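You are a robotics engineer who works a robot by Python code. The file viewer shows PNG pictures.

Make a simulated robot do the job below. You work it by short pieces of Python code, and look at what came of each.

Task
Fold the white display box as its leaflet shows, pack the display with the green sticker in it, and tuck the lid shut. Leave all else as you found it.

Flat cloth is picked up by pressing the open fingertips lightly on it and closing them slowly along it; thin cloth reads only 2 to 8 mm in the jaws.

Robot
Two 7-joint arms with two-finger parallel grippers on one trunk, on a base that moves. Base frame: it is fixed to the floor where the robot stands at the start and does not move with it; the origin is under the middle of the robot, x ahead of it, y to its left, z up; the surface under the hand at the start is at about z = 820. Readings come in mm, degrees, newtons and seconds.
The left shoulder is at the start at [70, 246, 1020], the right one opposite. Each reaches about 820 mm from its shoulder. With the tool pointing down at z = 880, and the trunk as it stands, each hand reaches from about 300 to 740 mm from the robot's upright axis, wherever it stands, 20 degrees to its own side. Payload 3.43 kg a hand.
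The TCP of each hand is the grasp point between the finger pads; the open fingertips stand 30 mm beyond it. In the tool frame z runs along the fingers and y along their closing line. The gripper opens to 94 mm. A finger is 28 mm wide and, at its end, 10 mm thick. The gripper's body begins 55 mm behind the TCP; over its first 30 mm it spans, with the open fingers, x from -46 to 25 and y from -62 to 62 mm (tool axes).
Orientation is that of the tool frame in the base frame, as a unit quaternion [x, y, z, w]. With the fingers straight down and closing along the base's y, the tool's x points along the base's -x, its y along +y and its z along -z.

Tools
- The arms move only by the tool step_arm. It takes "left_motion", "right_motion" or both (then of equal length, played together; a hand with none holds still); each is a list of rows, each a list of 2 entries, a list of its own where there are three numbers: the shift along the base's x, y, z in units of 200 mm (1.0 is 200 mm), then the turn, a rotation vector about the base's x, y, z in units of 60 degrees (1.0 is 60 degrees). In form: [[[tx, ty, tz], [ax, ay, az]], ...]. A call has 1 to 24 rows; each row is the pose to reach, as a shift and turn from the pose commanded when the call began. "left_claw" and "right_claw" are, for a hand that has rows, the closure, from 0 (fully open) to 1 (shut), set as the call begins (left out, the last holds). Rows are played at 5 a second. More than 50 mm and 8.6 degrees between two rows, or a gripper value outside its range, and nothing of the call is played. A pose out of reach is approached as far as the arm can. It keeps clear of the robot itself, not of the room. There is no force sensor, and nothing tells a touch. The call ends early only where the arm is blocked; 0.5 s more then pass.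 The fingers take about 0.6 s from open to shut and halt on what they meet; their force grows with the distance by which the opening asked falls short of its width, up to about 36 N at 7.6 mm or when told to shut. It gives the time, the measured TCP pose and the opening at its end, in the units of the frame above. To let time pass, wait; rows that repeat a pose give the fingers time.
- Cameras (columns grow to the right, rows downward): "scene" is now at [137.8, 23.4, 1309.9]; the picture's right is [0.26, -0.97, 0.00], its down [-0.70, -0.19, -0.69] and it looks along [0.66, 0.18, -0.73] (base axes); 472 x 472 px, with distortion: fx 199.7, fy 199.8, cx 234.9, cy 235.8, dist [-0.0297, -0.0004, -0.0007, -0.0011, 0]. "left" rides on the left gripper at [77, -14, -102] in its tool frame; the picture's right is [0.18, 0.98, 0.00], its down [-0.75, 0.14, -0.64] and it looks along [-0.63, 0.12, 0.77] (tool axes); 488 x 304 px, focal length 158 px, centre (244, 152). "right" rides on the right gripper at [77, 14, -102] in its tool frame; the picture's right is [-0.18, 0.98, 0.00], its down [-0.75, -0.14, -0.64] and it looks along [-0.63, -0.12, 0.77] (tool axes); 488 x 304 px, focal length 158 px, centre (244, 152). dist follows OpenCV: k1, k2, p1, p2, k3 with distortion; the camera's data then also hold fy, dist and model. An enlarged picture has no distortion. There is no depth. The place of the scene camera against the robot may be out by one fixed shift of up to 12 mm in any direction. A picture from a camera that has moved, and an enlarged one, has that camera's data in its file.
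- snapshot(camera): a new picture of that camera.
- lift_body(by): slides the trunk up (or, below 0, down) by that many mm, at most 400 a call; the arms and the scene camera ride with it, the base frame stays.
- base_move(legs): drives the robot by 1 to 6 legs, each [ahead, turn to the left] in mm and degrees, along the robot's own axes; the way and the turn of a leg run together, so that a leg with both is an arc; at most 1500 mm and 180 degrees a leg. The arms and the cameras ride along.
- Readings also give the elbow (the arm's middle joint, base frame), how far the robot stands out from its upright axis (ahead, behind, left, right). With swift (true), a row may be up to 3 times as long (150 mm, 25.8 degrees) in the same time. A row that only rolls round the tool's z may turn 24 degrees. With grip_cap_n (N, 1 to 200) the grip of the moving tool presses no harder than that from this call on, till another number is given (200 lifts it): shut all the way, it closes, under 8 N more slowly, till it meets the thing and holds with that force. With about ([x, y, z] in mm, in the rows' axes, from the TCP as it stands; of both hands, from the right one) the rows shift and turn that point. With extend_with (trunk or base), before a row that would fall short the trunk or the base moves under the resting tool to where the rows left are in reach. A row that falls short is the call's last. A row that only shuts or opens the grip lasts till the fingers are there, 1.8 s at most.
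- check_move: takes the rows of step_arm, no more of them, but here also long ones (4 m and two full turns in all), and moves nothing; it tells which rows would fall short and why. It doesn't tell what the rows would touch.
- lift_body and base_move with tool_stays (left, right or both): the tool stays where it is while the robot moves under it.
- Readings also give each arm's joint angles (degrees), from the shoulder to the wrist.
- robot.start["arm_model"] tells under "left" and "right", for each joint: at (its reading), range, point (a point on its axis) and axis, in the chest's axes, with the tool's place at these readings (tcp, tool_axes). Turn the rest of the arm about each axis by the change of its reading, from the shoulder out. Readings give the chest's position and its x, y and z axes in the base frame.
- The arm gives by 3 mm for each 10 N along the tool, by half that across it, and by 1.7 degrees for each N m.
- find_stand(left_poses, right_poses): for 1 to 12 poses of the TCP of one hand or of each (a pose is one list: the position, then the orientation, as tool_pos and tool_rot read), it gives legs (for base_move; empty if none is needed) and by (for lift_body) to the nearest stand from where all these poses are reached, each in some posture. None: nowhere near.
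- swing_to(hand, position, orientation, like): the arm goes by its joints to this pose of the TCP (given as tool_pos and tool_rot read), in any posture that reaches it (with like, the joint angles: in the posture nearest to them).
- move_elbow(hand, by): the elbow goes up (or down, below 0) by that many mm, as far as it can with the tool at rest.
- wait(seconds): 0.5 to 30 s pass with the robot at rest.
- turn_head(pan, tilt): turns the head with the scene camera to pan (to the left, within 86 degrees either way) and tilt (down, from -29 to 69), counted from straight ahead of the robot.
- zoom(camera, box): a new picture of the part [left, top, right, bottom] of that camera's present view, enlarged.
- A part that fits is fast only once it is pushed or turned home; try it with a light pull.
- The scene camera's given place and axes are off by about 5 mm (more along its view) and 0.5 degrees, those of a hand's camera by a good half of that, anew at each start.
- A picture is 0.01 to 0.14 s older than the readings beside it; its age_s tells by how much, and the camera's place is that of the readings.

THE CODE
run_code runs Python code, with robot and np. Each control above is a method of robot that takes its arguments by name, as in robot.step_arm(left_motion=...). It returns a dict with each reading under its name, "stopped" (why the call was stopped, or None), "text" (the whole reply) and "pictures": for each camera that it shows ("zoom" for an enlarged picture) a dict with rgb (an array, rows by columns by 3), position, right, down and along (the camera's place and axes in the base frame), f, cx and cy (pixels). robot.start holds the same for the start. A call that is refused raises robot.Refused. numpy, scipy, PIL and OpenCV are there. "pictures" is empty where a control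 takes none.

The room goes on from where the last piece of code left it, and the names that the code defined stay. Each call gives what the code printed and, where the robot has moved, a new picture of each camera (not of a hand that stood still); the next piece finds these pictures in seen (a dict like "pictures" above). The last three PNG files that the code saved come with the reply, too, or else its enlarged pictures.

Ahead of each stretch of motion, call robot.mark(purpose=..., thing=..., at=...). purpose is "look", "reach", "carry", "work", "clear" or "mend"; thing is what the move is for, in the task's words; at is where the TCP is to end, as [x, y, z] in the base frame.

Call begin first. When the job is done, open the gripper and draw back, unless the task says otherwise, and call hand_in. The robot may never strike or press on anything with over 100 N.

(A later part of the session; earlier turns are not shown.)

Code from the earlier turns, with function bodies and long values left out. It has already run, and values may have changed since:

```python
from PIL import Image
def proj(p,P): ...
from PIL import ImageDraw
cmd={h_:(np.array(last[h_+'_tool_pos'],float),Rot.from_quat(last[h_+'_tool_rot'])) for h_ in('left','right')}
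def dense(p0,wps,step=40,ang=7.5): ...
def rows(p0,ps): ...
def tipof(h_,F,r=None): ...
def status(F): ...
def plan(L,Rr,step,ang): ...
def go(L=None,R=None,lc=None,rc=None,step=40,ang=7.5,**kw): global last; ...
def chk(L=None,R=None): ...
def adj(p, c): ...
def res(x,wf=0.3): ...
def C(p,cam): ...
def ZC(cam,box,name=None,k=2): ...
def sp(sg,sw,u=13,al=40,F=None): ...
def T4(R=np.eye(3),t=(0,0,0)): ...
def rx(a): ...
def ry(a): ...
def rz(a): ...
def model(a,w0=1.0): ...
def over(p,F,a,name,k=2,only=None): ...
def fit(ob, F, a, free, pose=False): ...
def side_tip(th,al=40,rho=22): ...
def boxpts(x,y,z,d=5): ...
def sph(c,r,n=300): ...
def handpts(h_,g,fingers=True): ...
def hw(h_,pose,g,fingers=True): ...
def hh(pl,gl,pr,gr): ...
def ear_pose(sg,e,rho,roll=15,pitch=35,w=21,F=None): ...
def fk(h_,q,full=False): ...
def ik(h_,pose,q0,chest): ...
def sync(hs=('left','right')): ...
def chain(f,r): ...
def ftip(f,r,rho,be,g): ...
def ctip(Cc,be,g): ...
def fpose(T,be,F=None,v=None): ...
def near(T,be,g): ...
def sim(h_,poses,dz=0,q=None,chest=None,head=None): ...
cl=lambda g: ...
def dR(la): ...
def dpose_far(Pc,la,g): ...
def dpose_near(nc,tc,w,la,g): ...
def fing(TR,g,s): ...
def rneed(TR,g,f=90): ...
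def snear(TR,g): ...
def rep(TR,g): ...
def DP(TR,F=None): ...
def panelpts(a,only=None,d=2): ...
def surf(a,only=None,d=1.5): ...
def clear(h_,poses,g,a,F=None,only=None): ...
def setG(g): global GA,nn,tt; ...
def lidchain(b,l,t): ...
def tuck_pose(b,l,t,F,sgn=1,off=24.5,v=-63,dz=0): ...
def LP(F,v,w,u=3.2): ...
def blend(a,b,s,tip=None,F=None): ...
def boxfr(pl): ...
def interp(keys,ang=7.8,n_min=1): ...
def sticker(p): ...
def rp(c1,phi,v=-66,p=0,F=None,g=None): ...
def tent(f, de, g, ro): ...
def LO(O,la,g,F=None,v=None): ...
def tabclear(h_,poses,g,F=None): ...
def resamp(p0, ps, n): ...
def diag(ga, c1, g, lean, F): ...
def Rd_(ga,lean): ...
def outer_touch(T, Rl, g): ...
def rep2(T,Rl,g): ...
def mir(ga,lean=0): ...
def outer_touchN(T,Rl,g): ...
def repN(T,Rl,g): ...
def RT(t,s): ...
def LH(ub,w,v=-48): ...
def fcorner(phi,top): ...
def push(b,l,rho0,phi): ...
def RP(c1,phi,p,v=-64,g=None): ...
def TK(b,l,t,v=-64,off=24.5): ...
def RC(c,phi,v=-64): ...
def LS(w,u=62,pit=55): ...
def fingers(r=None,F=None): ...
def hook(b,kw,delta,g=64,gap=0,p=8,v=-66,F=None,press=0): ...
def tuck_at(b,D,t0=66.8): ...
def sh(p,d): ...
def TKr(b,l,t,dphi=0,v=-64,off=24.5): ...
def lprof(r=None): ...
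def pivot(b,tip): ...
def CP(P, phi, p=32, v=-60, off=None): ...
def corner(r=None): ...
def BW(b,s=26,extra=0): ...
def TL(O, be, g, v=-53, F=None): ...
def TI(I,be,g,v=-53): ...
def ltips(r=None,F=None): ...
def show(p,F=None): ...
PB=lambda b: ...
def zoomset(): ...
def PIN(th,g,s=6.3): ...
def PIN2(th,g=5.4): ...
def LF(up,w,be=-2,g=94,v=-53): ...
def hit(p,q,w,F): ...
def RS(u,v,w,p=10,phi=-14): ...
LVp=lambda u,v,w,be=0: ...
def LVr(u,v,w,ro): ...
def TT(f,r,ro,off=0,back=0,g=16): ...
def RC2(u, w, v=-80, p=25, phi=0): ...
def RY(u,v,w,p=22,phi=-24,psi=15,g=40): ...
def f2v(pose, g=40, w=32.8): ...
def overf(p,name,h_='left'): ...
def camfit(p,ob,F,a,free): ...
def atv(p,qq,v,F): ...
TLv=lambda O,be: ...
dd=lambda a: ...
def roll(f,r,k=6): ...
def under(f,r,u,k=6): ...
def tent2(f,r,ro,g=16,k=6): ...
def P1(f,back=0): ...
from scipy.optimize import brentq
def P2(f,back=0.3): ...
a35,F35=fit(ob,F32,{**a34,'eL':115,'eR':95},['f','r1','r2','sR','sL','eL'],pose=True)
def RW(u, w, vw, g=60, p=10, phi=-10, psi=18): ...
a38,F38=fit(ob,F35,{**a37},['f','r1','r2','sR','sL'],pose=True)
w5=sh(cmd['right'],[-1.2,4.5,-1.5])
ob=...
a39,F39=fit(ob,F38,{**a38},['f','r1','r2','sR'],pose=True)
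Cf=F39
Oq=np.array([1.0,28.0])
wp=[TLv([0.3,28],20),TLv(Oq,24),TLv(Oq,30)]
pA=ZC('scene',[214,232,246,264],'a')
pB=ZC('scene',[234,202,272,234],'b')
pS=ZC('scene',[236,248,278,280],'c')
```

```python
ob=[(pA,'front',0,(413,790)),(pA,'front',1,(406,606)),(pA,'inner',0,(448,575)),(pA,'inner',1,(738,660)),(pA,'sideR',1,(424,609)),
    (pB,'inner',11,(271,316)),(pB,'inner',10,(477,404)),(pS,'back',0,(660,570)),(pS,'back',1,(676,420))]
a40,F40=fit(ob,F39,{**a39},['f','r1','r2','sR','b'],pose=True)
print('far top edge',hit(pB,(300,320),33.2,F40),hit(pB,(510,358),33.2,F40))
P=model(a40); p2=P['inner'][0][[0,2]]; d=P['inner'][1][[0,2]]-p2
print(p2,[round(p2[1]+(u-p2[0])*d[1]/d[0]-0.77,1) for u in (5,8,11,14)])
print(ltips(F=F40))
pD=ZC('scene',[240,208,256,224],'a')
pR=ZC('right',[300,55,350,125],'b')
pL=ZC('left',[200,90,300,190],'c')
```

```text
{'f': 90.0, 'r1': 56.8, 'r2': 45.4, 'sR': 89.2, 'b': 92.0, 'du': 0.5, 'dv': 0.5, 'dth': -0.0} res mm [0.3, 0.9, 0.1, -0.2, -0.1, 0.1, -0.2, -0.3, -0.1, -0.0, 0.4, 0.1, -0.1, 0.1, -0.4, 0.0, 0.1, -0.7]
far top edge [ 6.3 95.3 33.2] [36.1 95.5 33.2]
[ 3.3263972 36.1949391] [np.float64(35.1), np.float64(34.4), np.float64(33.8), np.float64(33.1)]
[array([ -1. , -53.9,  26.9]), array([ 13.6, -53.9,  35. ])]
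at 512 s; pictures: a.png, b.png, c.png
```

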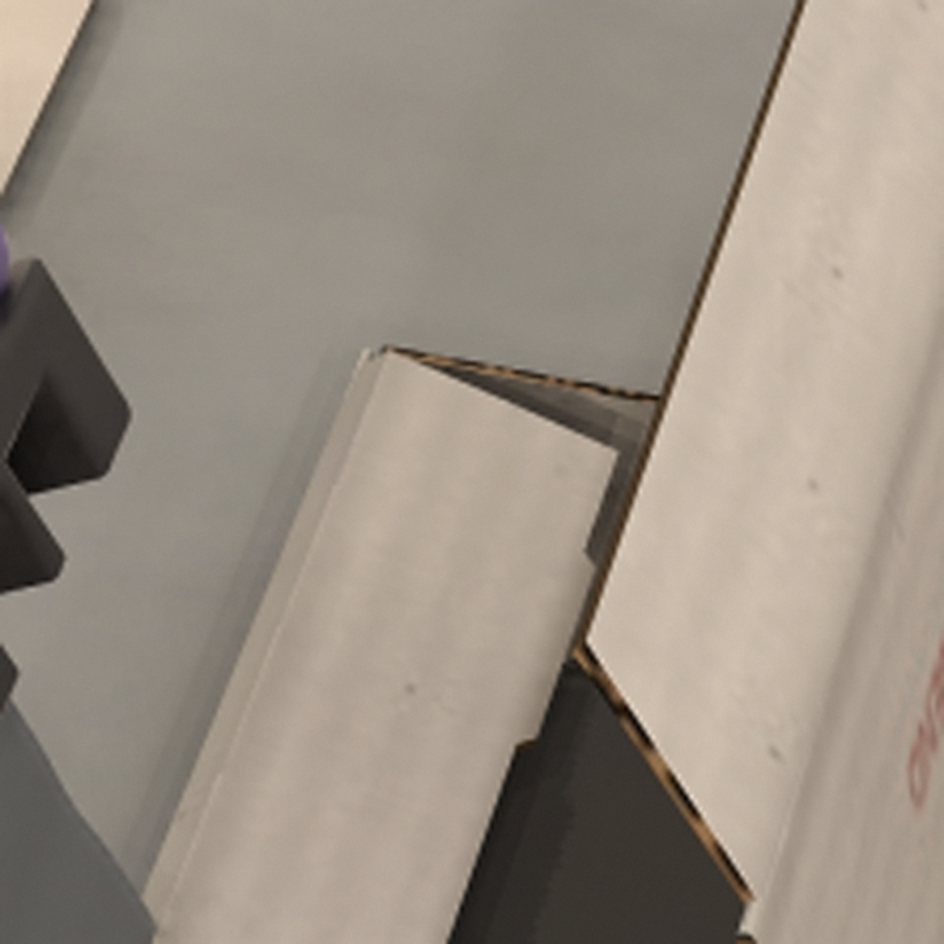

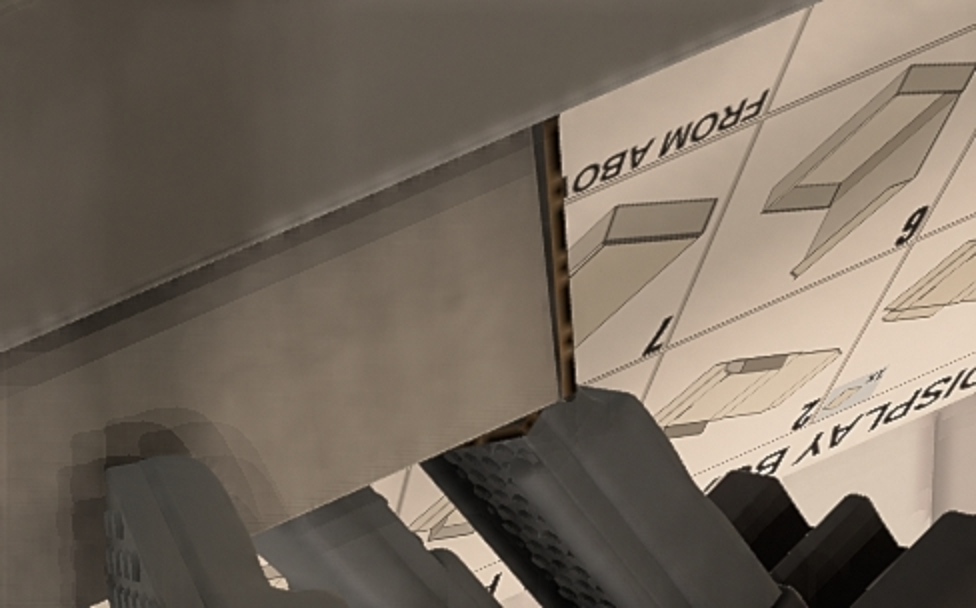

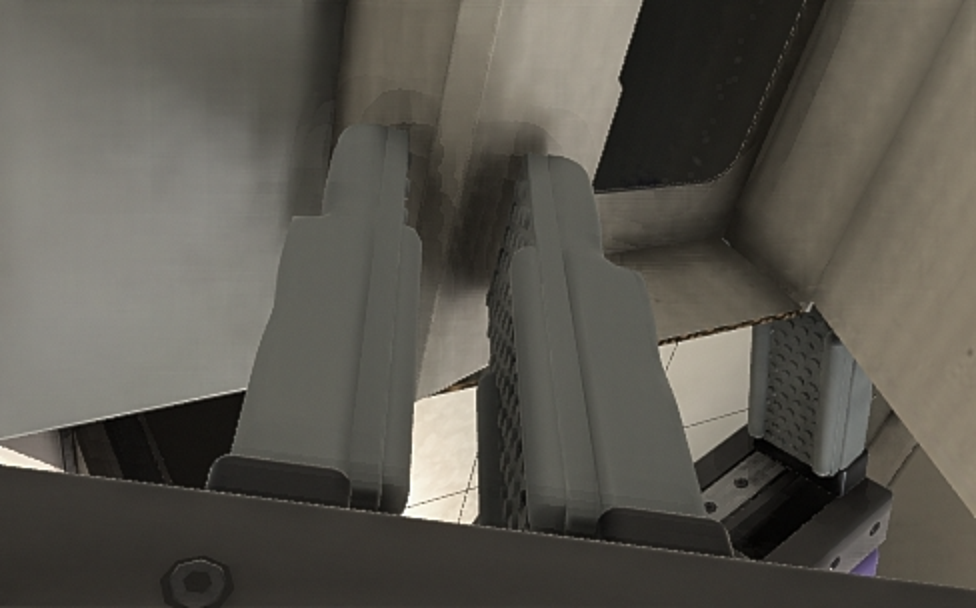

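```python
Cf=F40; VL=-53
wp=[TLv([-0.6,28.3],27),TLv([-0.7,28.3],15)]
robot.mark(purpose='mend',thing='far side wall of the display box',at=wp[-1][0].round(0).tolist())
go(L=wp,step=3,ang=3)
status(Cf); print(ltips())
pA=ZC('scene',[214,232,246,264],'a')
pB=ZC('scene',[234,202,272,234],'b')
pS=ZC('scene',[236,248,278,280],'c')
```

```text
left tip [  5.3 -55.4  31.6] err [-2.1 -2.5  2.3] [ 0.1  0.3 -0.2] w 16.7 q [92.5, 46.2, 94.5, 98.6, -46.8, -101.6, -97.4]
right tip [ 84.5 -85.2  25.1] err [ 0.8 -3.   2.6] [ 0.1 -0.2 -0.2] w 60.6 q [106.0, 8.6, 55.0, 124.8, -28.0, 109.0, -79.2]
t 513.3 chest [17.9, 10.0, 1015.9] stopped None
[array([ -2.8, -55.4,  29.5]), array([ 13.4, -55.4,  33.7])]
at 514 s; pictures: scene, left, a.png, b.png, c.png
```

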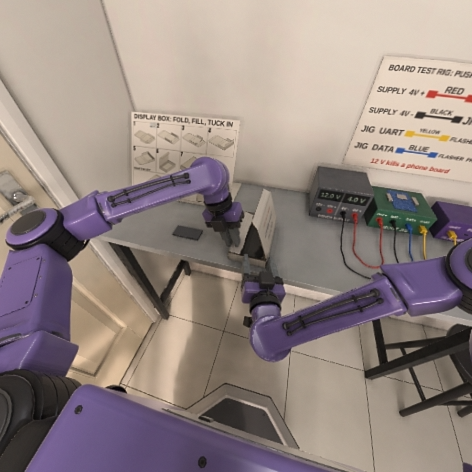

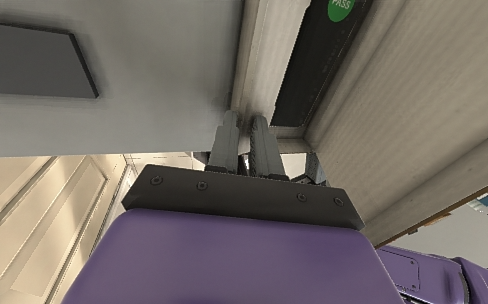

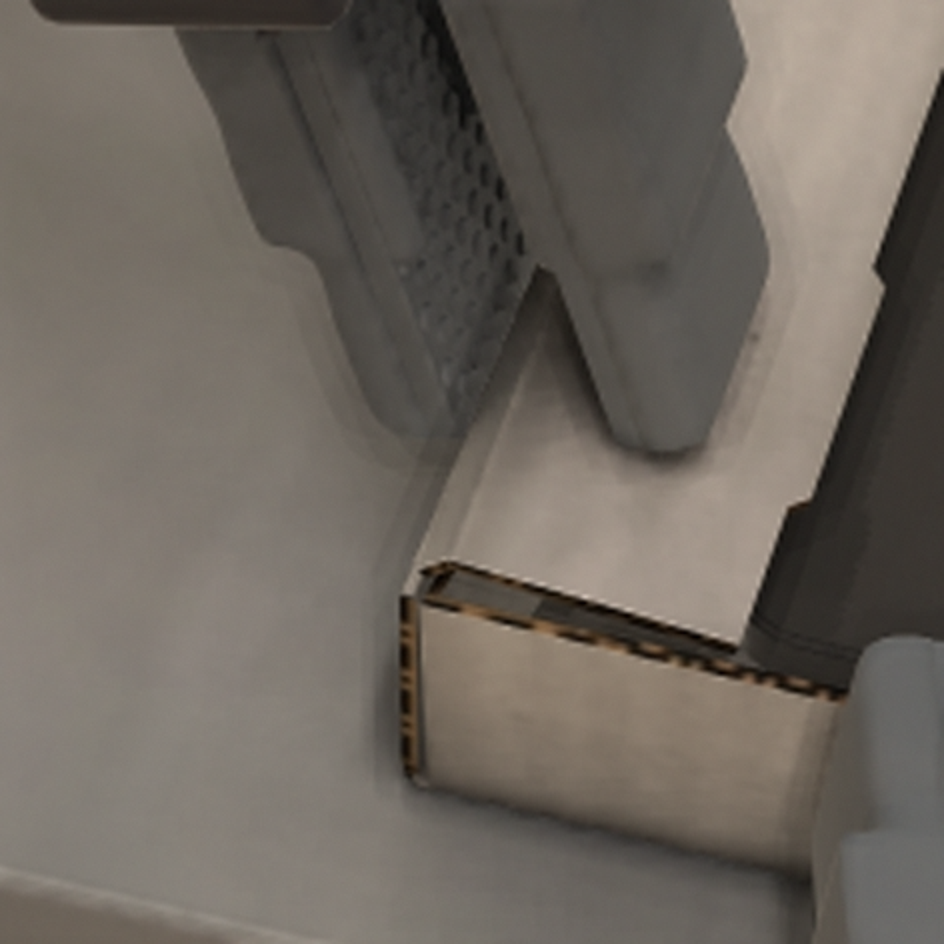

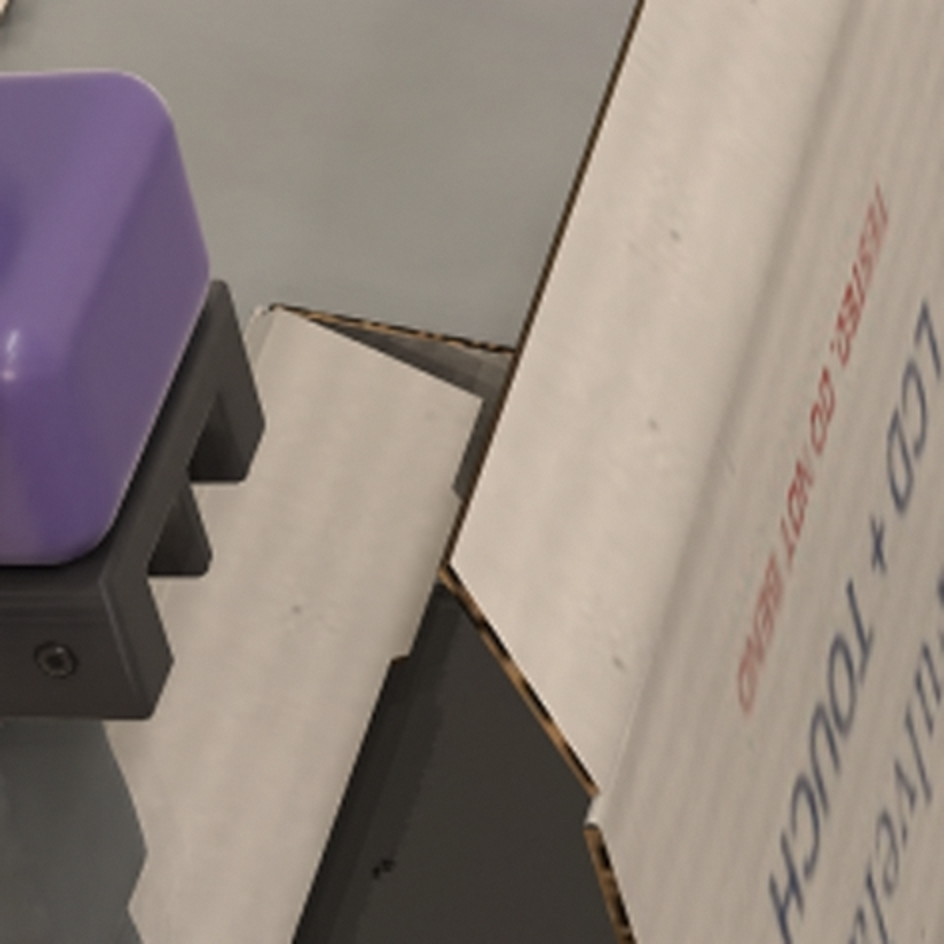

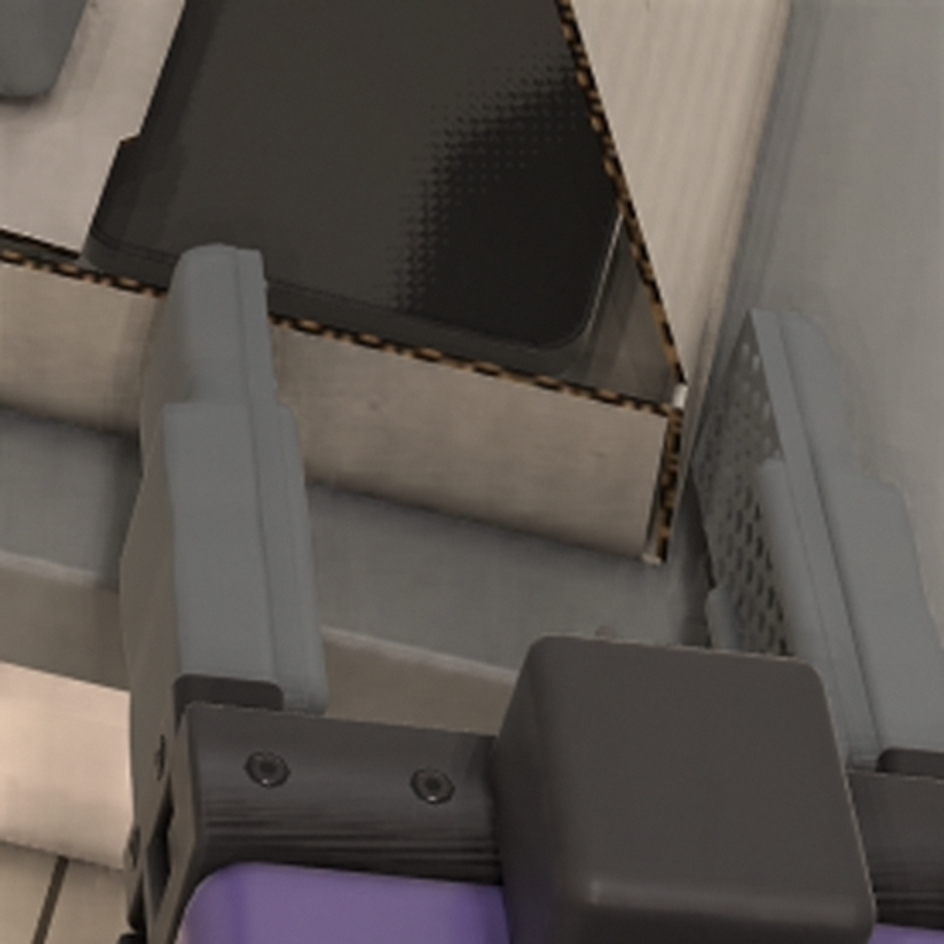

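```python
ob=[(pA,'front',0,(413,781)),(pA,'front',1,(406,596)),(pA,'inner',0,(451,565)),(pA,'inner',1,(740,652)),(pA,'sideR',1,(425,599)),
    (pB,'inner',11,(274,308)),(pB,'inner',10,(482,399)),(pS,'back',0,(660,562)),(pS,'back',1,(676,411))]
a41,F41=fit(ob,F40,{**a40},['f','r1','r2','sR','b'],pose=True)
print('far top edge',hit(pB,(300,313),33.2,F41),hit(pB,(510,351),33.2,F41))
P=model(a41); p2=P['inner'][0][[0,2]]; d=P['inner'][1][[0,2]]-p2
print(p2,[round(p2[1]+(u-p2[0])*d[1]/d[0]-0.77,1) for u in (5,8,11,14)])
pZ=ZC('scene',[224,248,238,257],'a',k=2)
im=Image.open('a.png').convert('RGB'); im=Image.fromarray(np.clip(np.array(im).astype(float)*1.8-30,0,255).astype('uint8')); im.save('a.png')
dr=ImageDraw.Draw(im)
for e,c in ((90,'red'),(100,'yellow'),(110,'cyan')):
    Q=model({**a41,'eR':e})['earR']; q=(proj(pZ,F41.w(Q))+.5)*2-.5
    dr.line([tuple(x) for x in q[[0,1]]],fill=c); dr.line([tuple(x) for x in q[[4,3]]],fill=c)
im.save('b.png')
```

```text
{'f': 90.3, 'r1': 58.2, 'r2': 44.1, 'sR': 89.1, 'b': 92.3, 'du': 0.1, 'dv': 0.7, 'dth': -0.1} res mm [0.3, 0.8, 0.3, -0.2, -0.2, 0.1, -0.2, -0.3, -0.2, -0.1, 0.5, 0.3, -0.3, 0.1, -0.3, 0.1, 0.1, -0.6]
far top edge [ 6.  95.  33.2] [35.8 95.2 33.2]
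[ 3.56102335 36.09284377] [np.float64(35.0), np.float64(34.3), np.float64(33.7), np.float64(33.0)]
at 514 s; pictures: a.png, b.png
```

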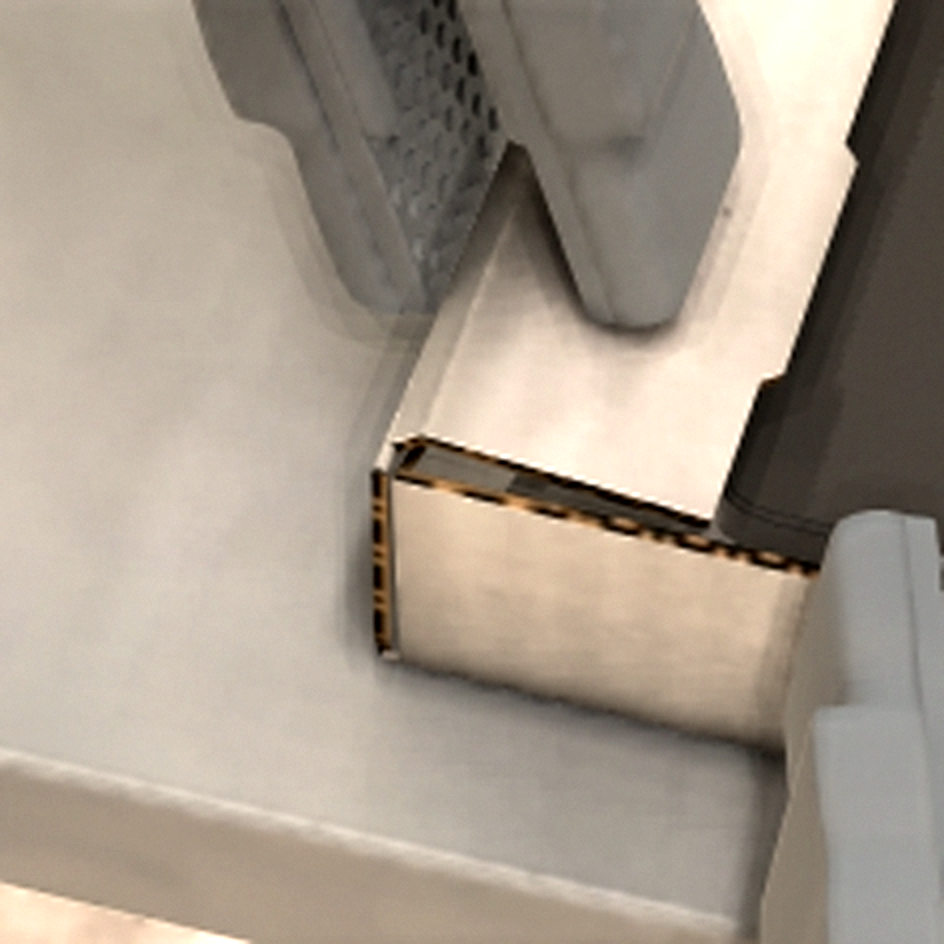

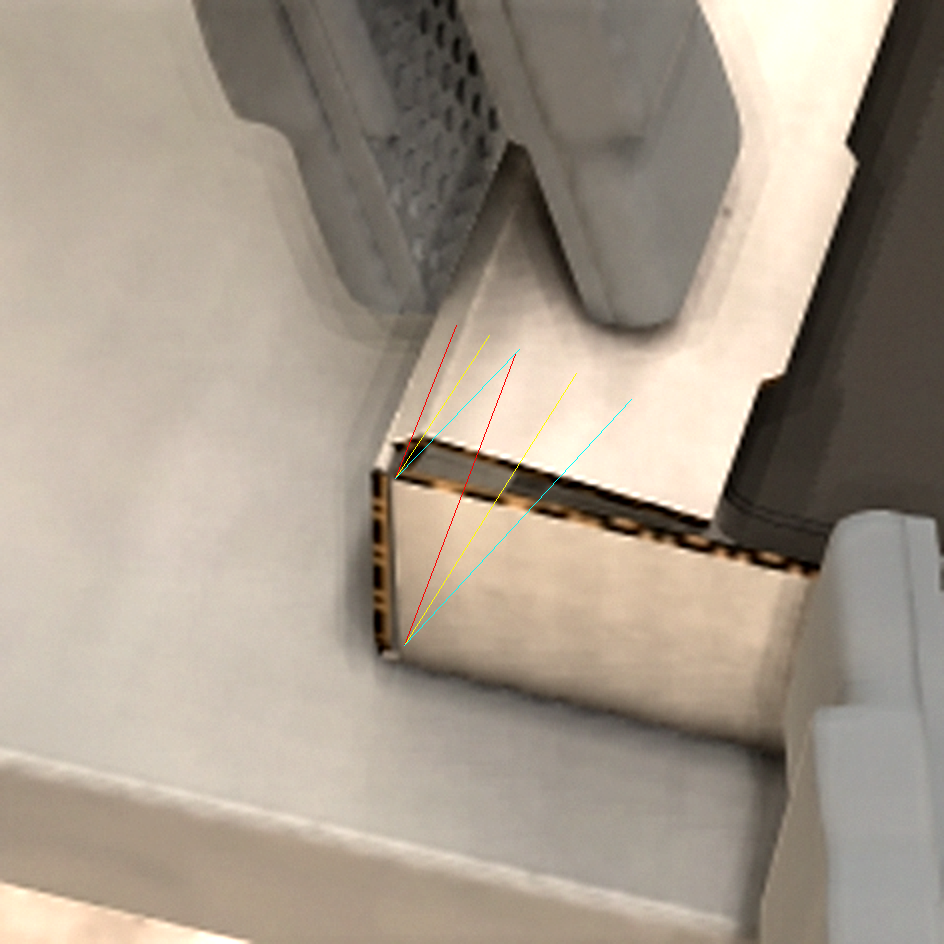

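```python
Cf=F41
wp=[TLv([-1.1,28.3],26.5)]
robot.mark(purpose='mend',thing='far corner flap under the front wall',at=wp[-1][0].round(0).tolist())
go(L=wp,step=3,ang=3)
status(Cf); print(ltips())
pA=ZC('scene',[214,232,246,264],'a')
pB=ZC('scene',[234,202,272,234],'b')
```

```text
left tip [  5.2 -54.6  29.7] err [-1.  -1.6 -1. ] [0.1 0.8 0.1] w 16.1 q [87.5, 51.5, 98.3, 99.4, -44.9, -93.1, -106.7]
right tip [ 84.2 -85.7  24.7] err [ 0.6 -3.   2.2] [ 0.  -0.2 -0. ] w 60.6 q [106.0, 8.6, 55.1, 124.8, -27.9, 109.1, -79.2]
t 514.8 chest [18.1, 10.3, 1015.9] stopped None
[array([ -2. , -54.6,  26.2]), array([ 12.5, -54.6,  33.2])]
at 515 s; pictures: scene, left, a.png, b.png
```

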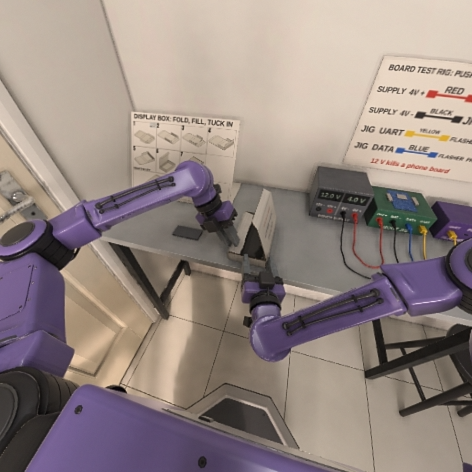

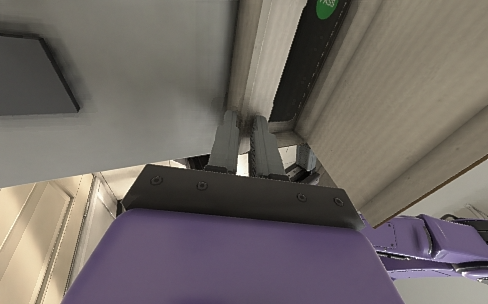

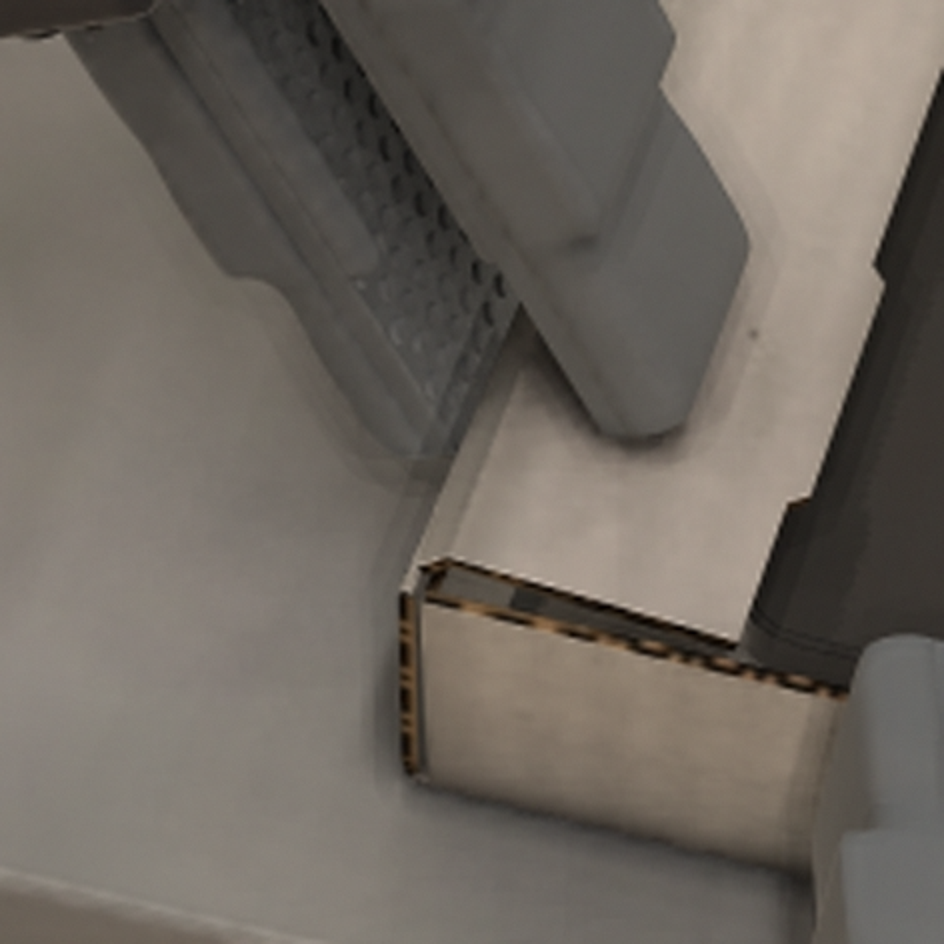

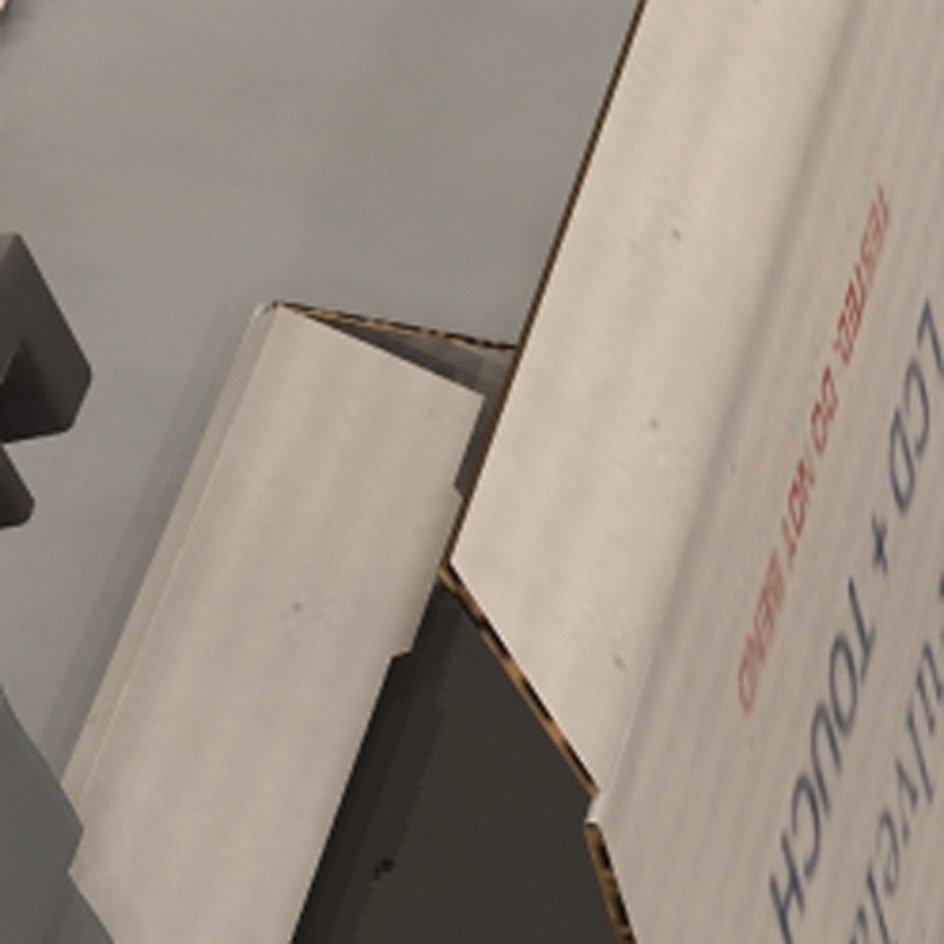

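```python
def look(fr=None,a=None):
    global pA,pB
    pA=ZC('scene',[214,232,246,264],'a'); pB=ZC('scene',[234,202,272,234],'b')
wp=[TLv([-1.1,28.3],28.7)]
robot.mark(purpose='mend',thing='far corner flap under the front wall',at=wp[-1][0].round(0).tolist())
go(L=wp,step=3,ang=3)
status(Cf); print(ltips()); look()
```

```text
left tip [  4.1 -55.5  30.3] err [-2.1 -2.7 -0.6] [0.3 0.6 0.1] w 16.0 q [86.3, 52.8, 99.2, 99.7, -44.4, -91.1, -109.0]
right tip [ 83.9 -85.4  24.6] err [ 0.3 -2.6  2.1] [ 0.1 -0.2  0.1] w 60.7 q [106.0, 8.6, 55.1, 124.8, -27.9, 109.0, -79.2]
t 515.4 chest [18.4, 10.3, 1015.9] stopped None
[array([ -3. , -55.5,  26.6]), array([ 11.1, -55.5,  34.1])]
at 515 s; pictures: scene, a.png, b.png
```

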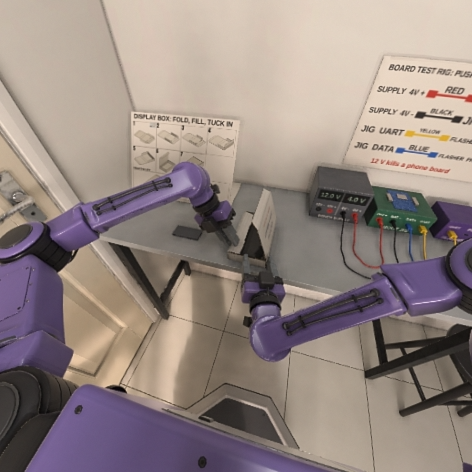

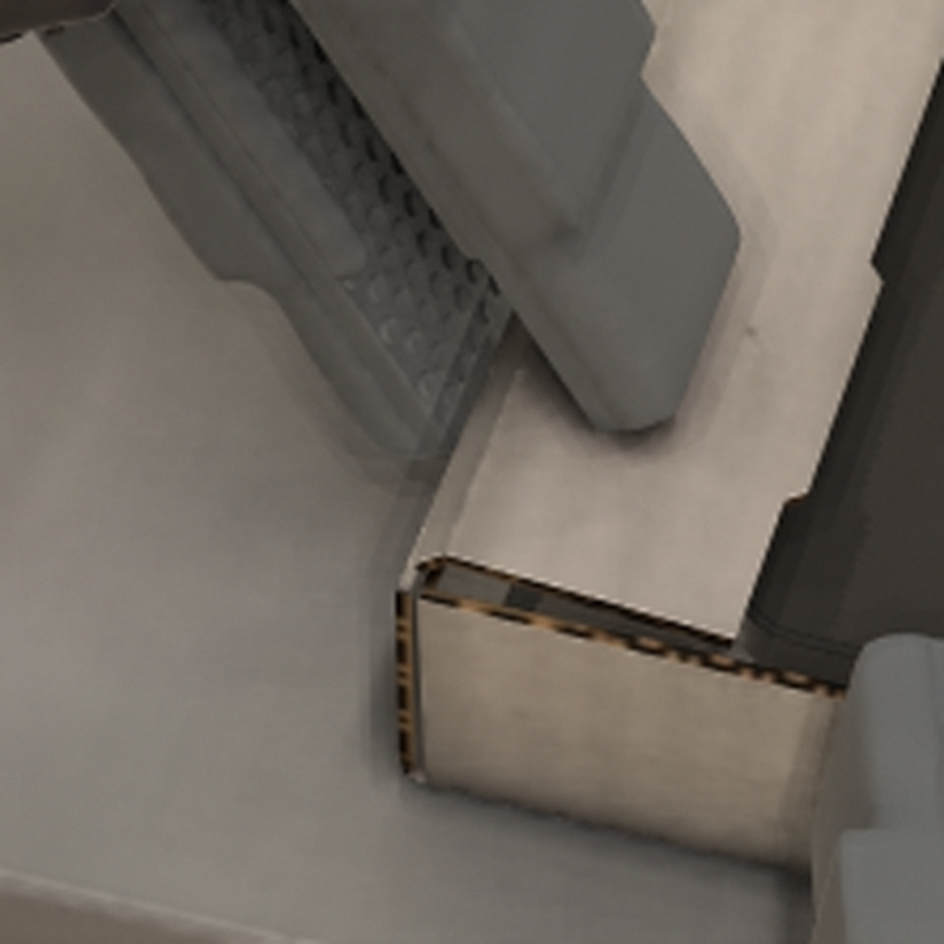

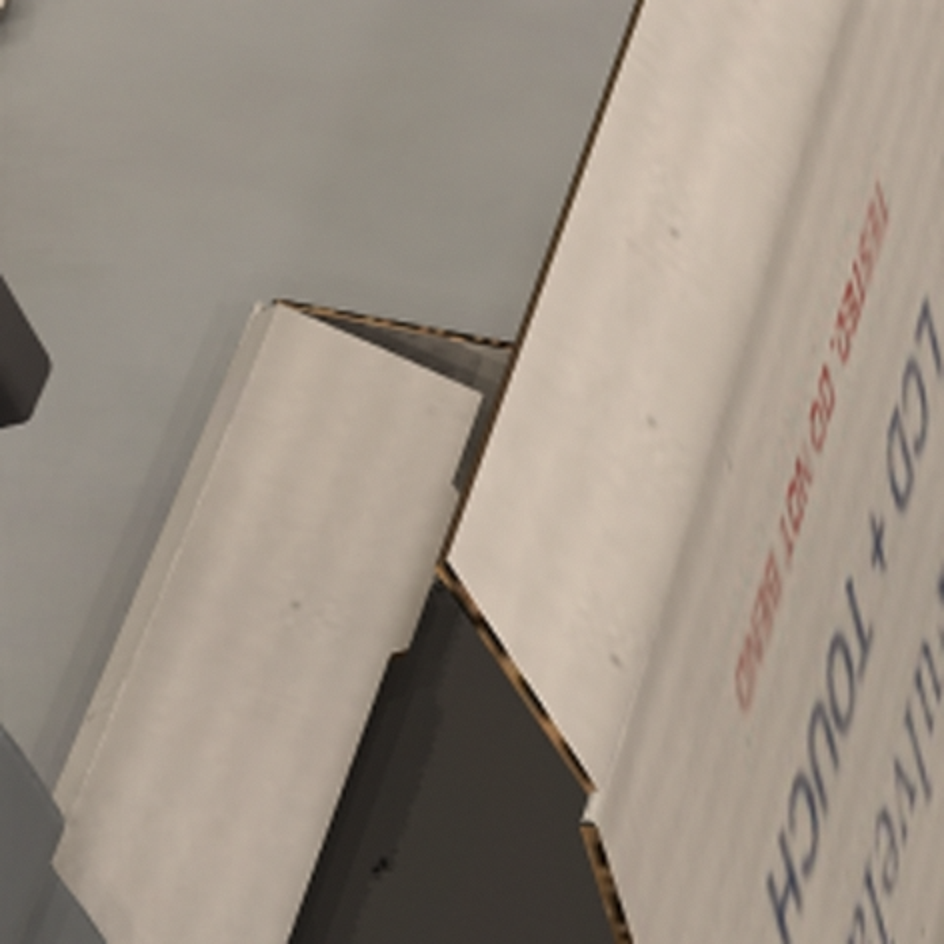

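```python
pL=ZC('left',[215,105,295,165],'c')
pS=ZC('scene',[236,248,278,280],'b')
ob=[(pA,'front',0,(410,777)),(pA,'front',1,(403,592)),(pA,'inner',0,(444,561)),(pA,'inner',1,(735,643)),(pA,'sideR',1,(421,596)),
    (pB,'inner',11,(273,304)),(pB,'inner',10,(481,393))]
a42,F42=fit(ob,F41,{**a41},['f','r1','r2','sR'],pose=True)
print('far top edge',hit(pB,(300,305),33.2,F42),hit(pB,(510,345),33.2,F42))
P=model(a42); p2=P['inner'][0][[0,2]]; d=P['inner'][1][[0,2]]-p2
print(p2,[round(p2[1]+(u-p2[0])*d[1]/d[0]-0.77,1) for u in (5,8,11,14)])
pR=ZC('right',[300,55,350,125],'a')
```

```text
{'f': 90.2, 'r1': 58.6, 'r2': 43.0, 'sR': 88.6, 'du': -0.4, 'dv': 0.8, 'dth': -0.1} res mm [0.2, 0.6, 0.1, -0.4, 0.1, -0.0, -0.1, -0.2, -0.3, -0.1, 0.3, 0.2, -0.4, -0.0]
far top edge [ 6.1 95.9 33.2] [36.  95.7 33.2]
[ 3.54933354 36.07254699] [np.float64(35.0), np.float64(34.4), np.float64(33.7), np.float64(33.1)]
at 515 s; pictures: c.png, b.png, a.png
```

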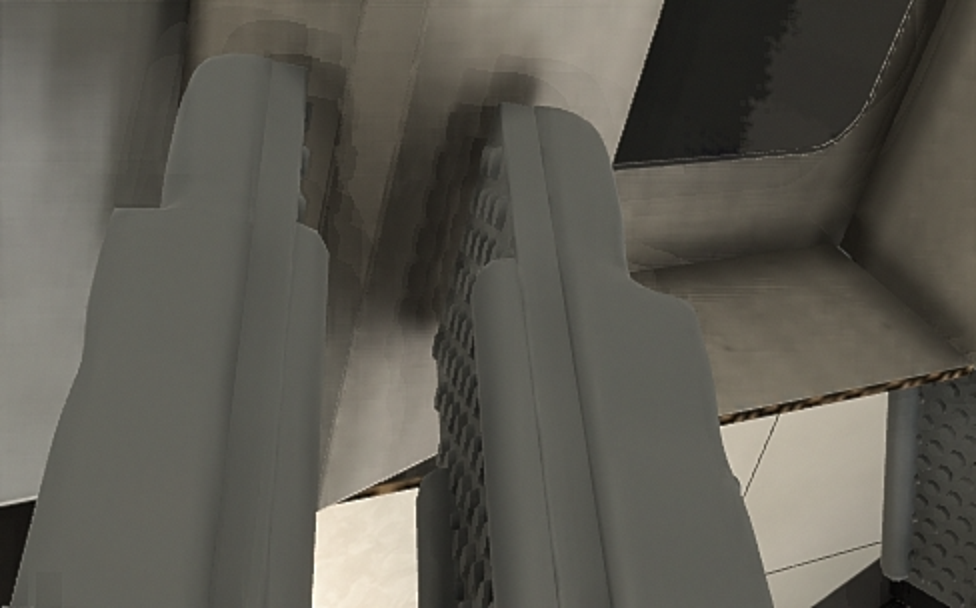

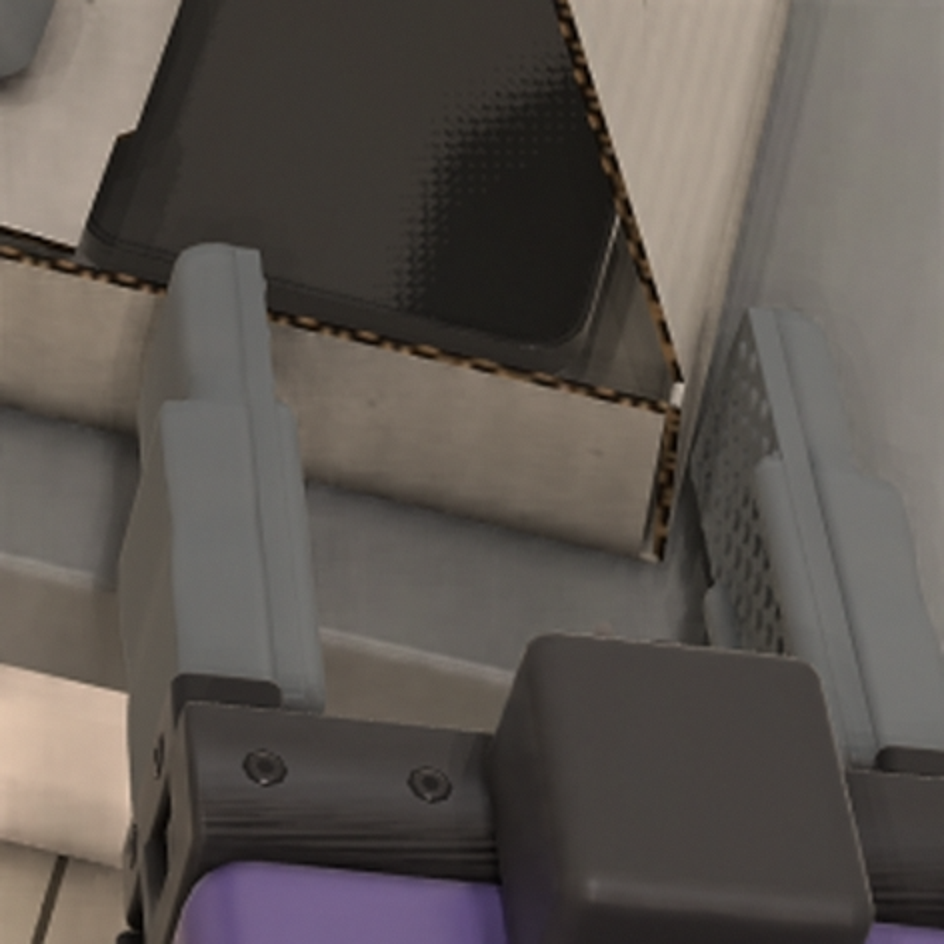

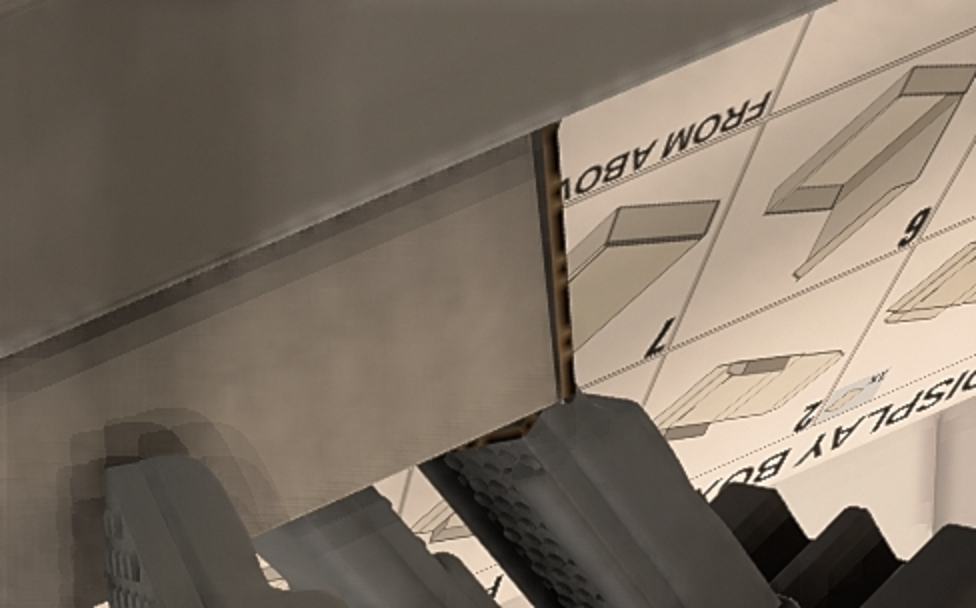

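```python
Cf=F42; VL=-54
def TW(f,uu,ww,dw=1.1,du=-0.5,ro=26.5,de=None,over=0):
    # ww: underside height (picture terms) at u=uu
    r=brentq(lambda r:under(f,r,uu)+0.4-ww,180-f-20,180-f+60) if de is None else 180-f+de
    O,be,rho,I=tent2(f,r,ro,16.2); p2=roll(f,r)[1]
    print(f,'r',round(r,1),'de',round(f+r-180,1),'p2',p2.round(1),'O',O.round(1),'I',I.round(1),'be',round(be,1),'rho',round(rho,1))
    return TLv(O+np.array([du,dw-over]),be)
wA=[TW(85,10.5,33.6),TW(79,7,33.6),TW(73.5,3.7,33.5,dw=1.0)]
wB=TW(73.5,3.7,31.3,dw=1.0,over=0.5)
robot.mark(purpose='mend',thing='far corner flap under the front wall',at=wA[-1][0].round(0).tolist())
go(L=wA,step=3,ang=3)
status(Cf); print(ltips()); look()
```

```text
85 r 105.5 de 10.5 p2 [ 0.3 35.8] O [-3.1 26.9] I [11.2 34.6] be 28.2 rho 10.9
79 r 109.9 de 8.9 p2 [-3.2 35.6] O [-5.8 26.5] I [ 8.3 34.5] be 29.8 rho 11.5
73.5 r 113.0 de 6.5 p2 [-6.5 35. ] O [-8.2 25.8] I [ 5.5 34.4] be 32.1 rho 12.0
73.5 r 123.6 de 17.1 p2 [-6.3 34.7] O [-8.2 25.8] I [ 6.9 31.5] be 20.5 rho 13.6
left tip [ -0.7 -56.4  30.5] err [ 0.9 -2.4  0.6] [ 0.2  0.2 -0.2] w 15.9 q [84.4, 55.0, 100.4, 99.6, -42.3, -89.0, -113.3]
right tip [ 84.2 -86.1  24.3] err [ 0.1 -2.7  1.8] [ 0.1 -0.1  0.1] w 60.3 q [105.9, 8.7, 55.0, 124.8, -28.0, 108.8, -79.1]
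t 516.8 chest [18.4, 10.1, 1015.9] stopped None
[array([ -7.5, -56.3,  26.3]), array([  6. , -56.4,  34.7])]
at 517 s; pictures: scene, left, a.png, b.png
```

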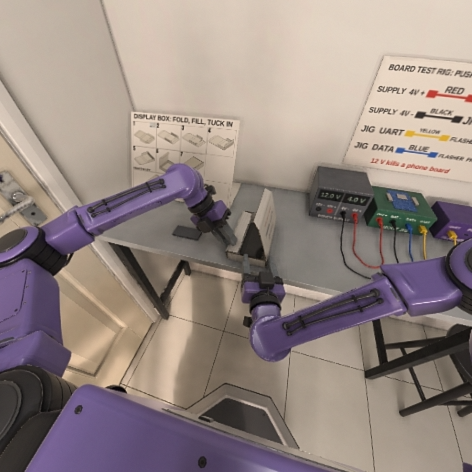

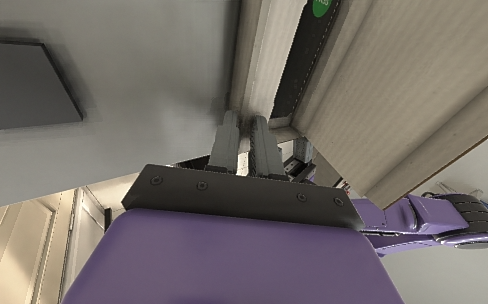

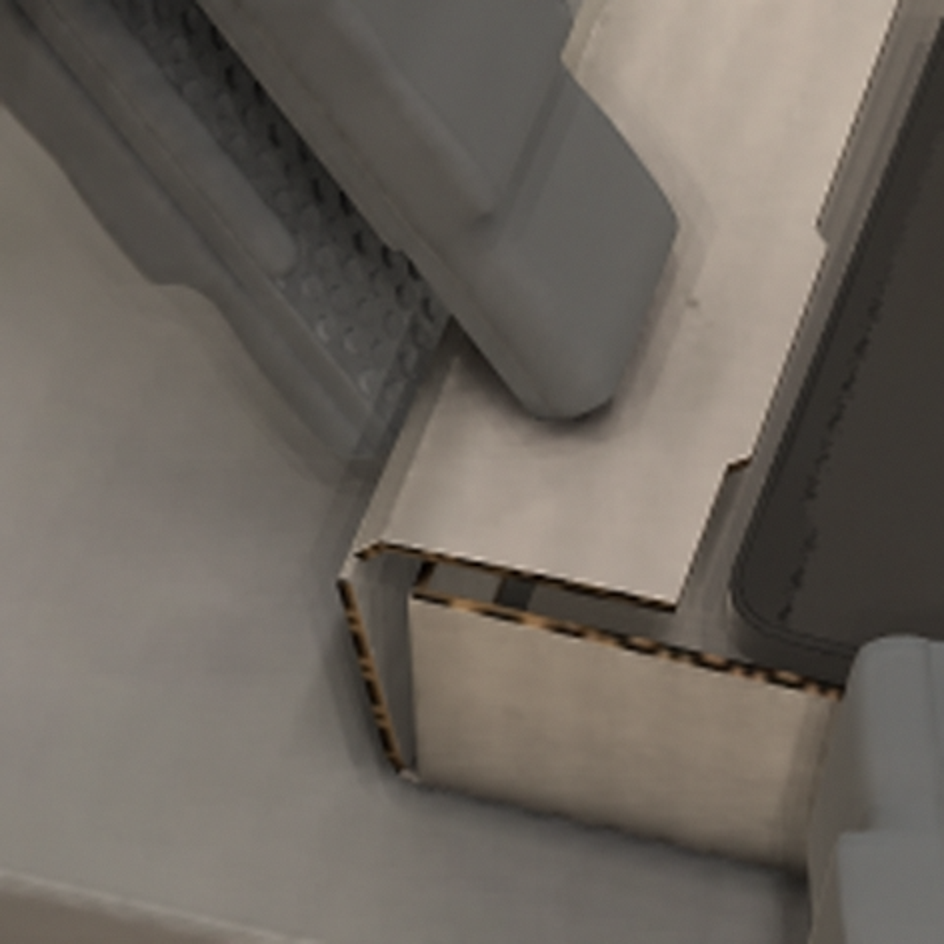

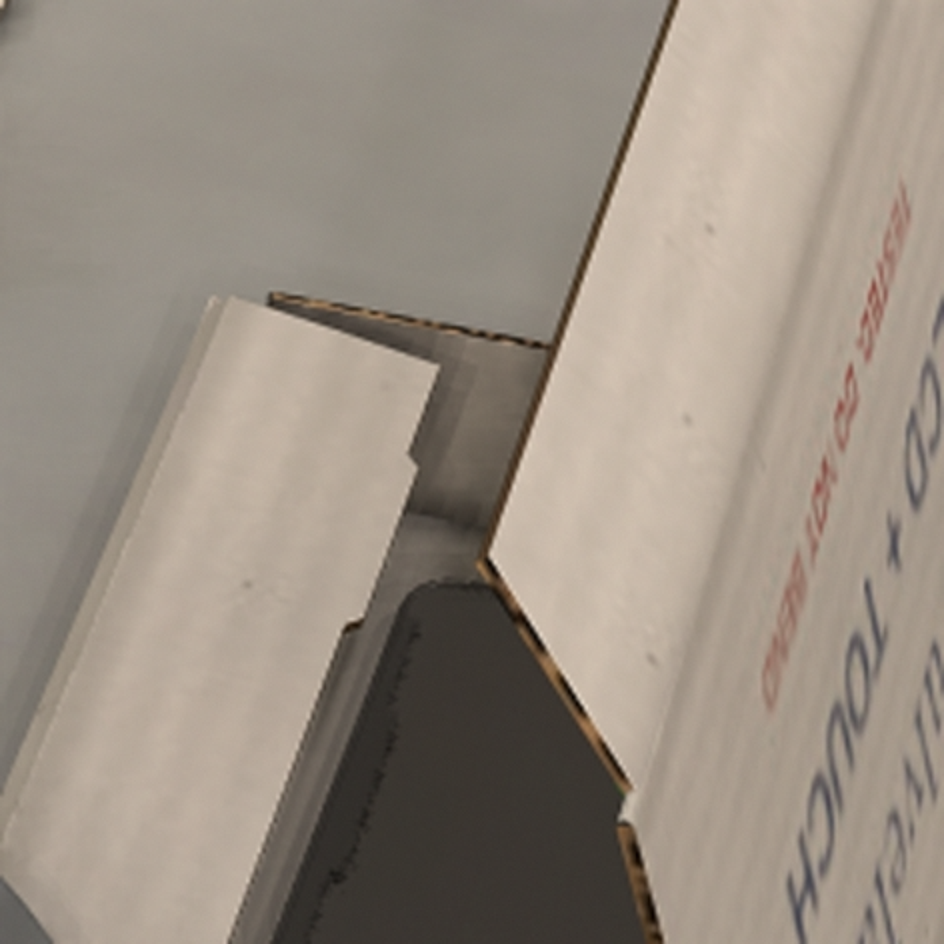

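```python
ob=[(pA,'front',0,(405,778)),(pA,'front',1,(343,580)),(pA,'inner',0,(382,546)),(pA,'inner',1,(677,610)),(pA,'sideR',1,(414,595)),
    (pB,'inner',11,(229,296)),(pB,'inner',10,(440,366)),(pB,'sideL',1,(270,295))]
a43,F43=fit(ob,F42,{**a42},['f','r1','r2','sR','sL'],pose=True)
P=model(a43); p2=P['inner'][0][[0,2]]; d=P['inner'][1][[0,2]]-p2
print(p2,[round(p2[1]+(u-p2[0])*d[1]/d[0]-0.77,1) for u in (2,5,8,11,14)])
pD=ZC('scene',[240,206,252,218],'a')
for e in (90,100,110,120):
    Q=model({**a43,'eL':e})['earL']; print(e,Q[3].round(1),((proj(pD,F43.w(Q[[4,3]]))+.5)*2-.5).round(0).tolist())
```

```text
{'f': 80.0, 'r1': 60.1, 'r2': 45.3, 'sR': 88.4, 'sL': 83.5, 'du': -0.3, 'dv': 0.0, 'dth': -0.1} res mm [0.2, 0.3, 0.2, -0.3, -0.0, 0.0, -0.1, -0.2, -0.2, -0.1, 0.3, 0.2, -0.2, 0.1, -0.1, -0.0]
[-2.63846276 36.06682482] [np.float64(34.9), np.float64(34.6), np.float64(34.3), np.float64(34.0), np.float64(33.7)]
90 [ 1.5 76.2 34.5] [[438.0, 445.0], [396.0, 535.0]]
100 [ 5.1 76.5 34.4] [[438.0, 445.0], [425.0, 539.0]]
110 [ 8.7 77.4 34.3] [[438.0, 445.0], [455.0, 541.0]]
120 [12.  79.  34.2] [[438.0, 445.0], [485.0, 539.0]]
at 517 s; pictures: a.png
```

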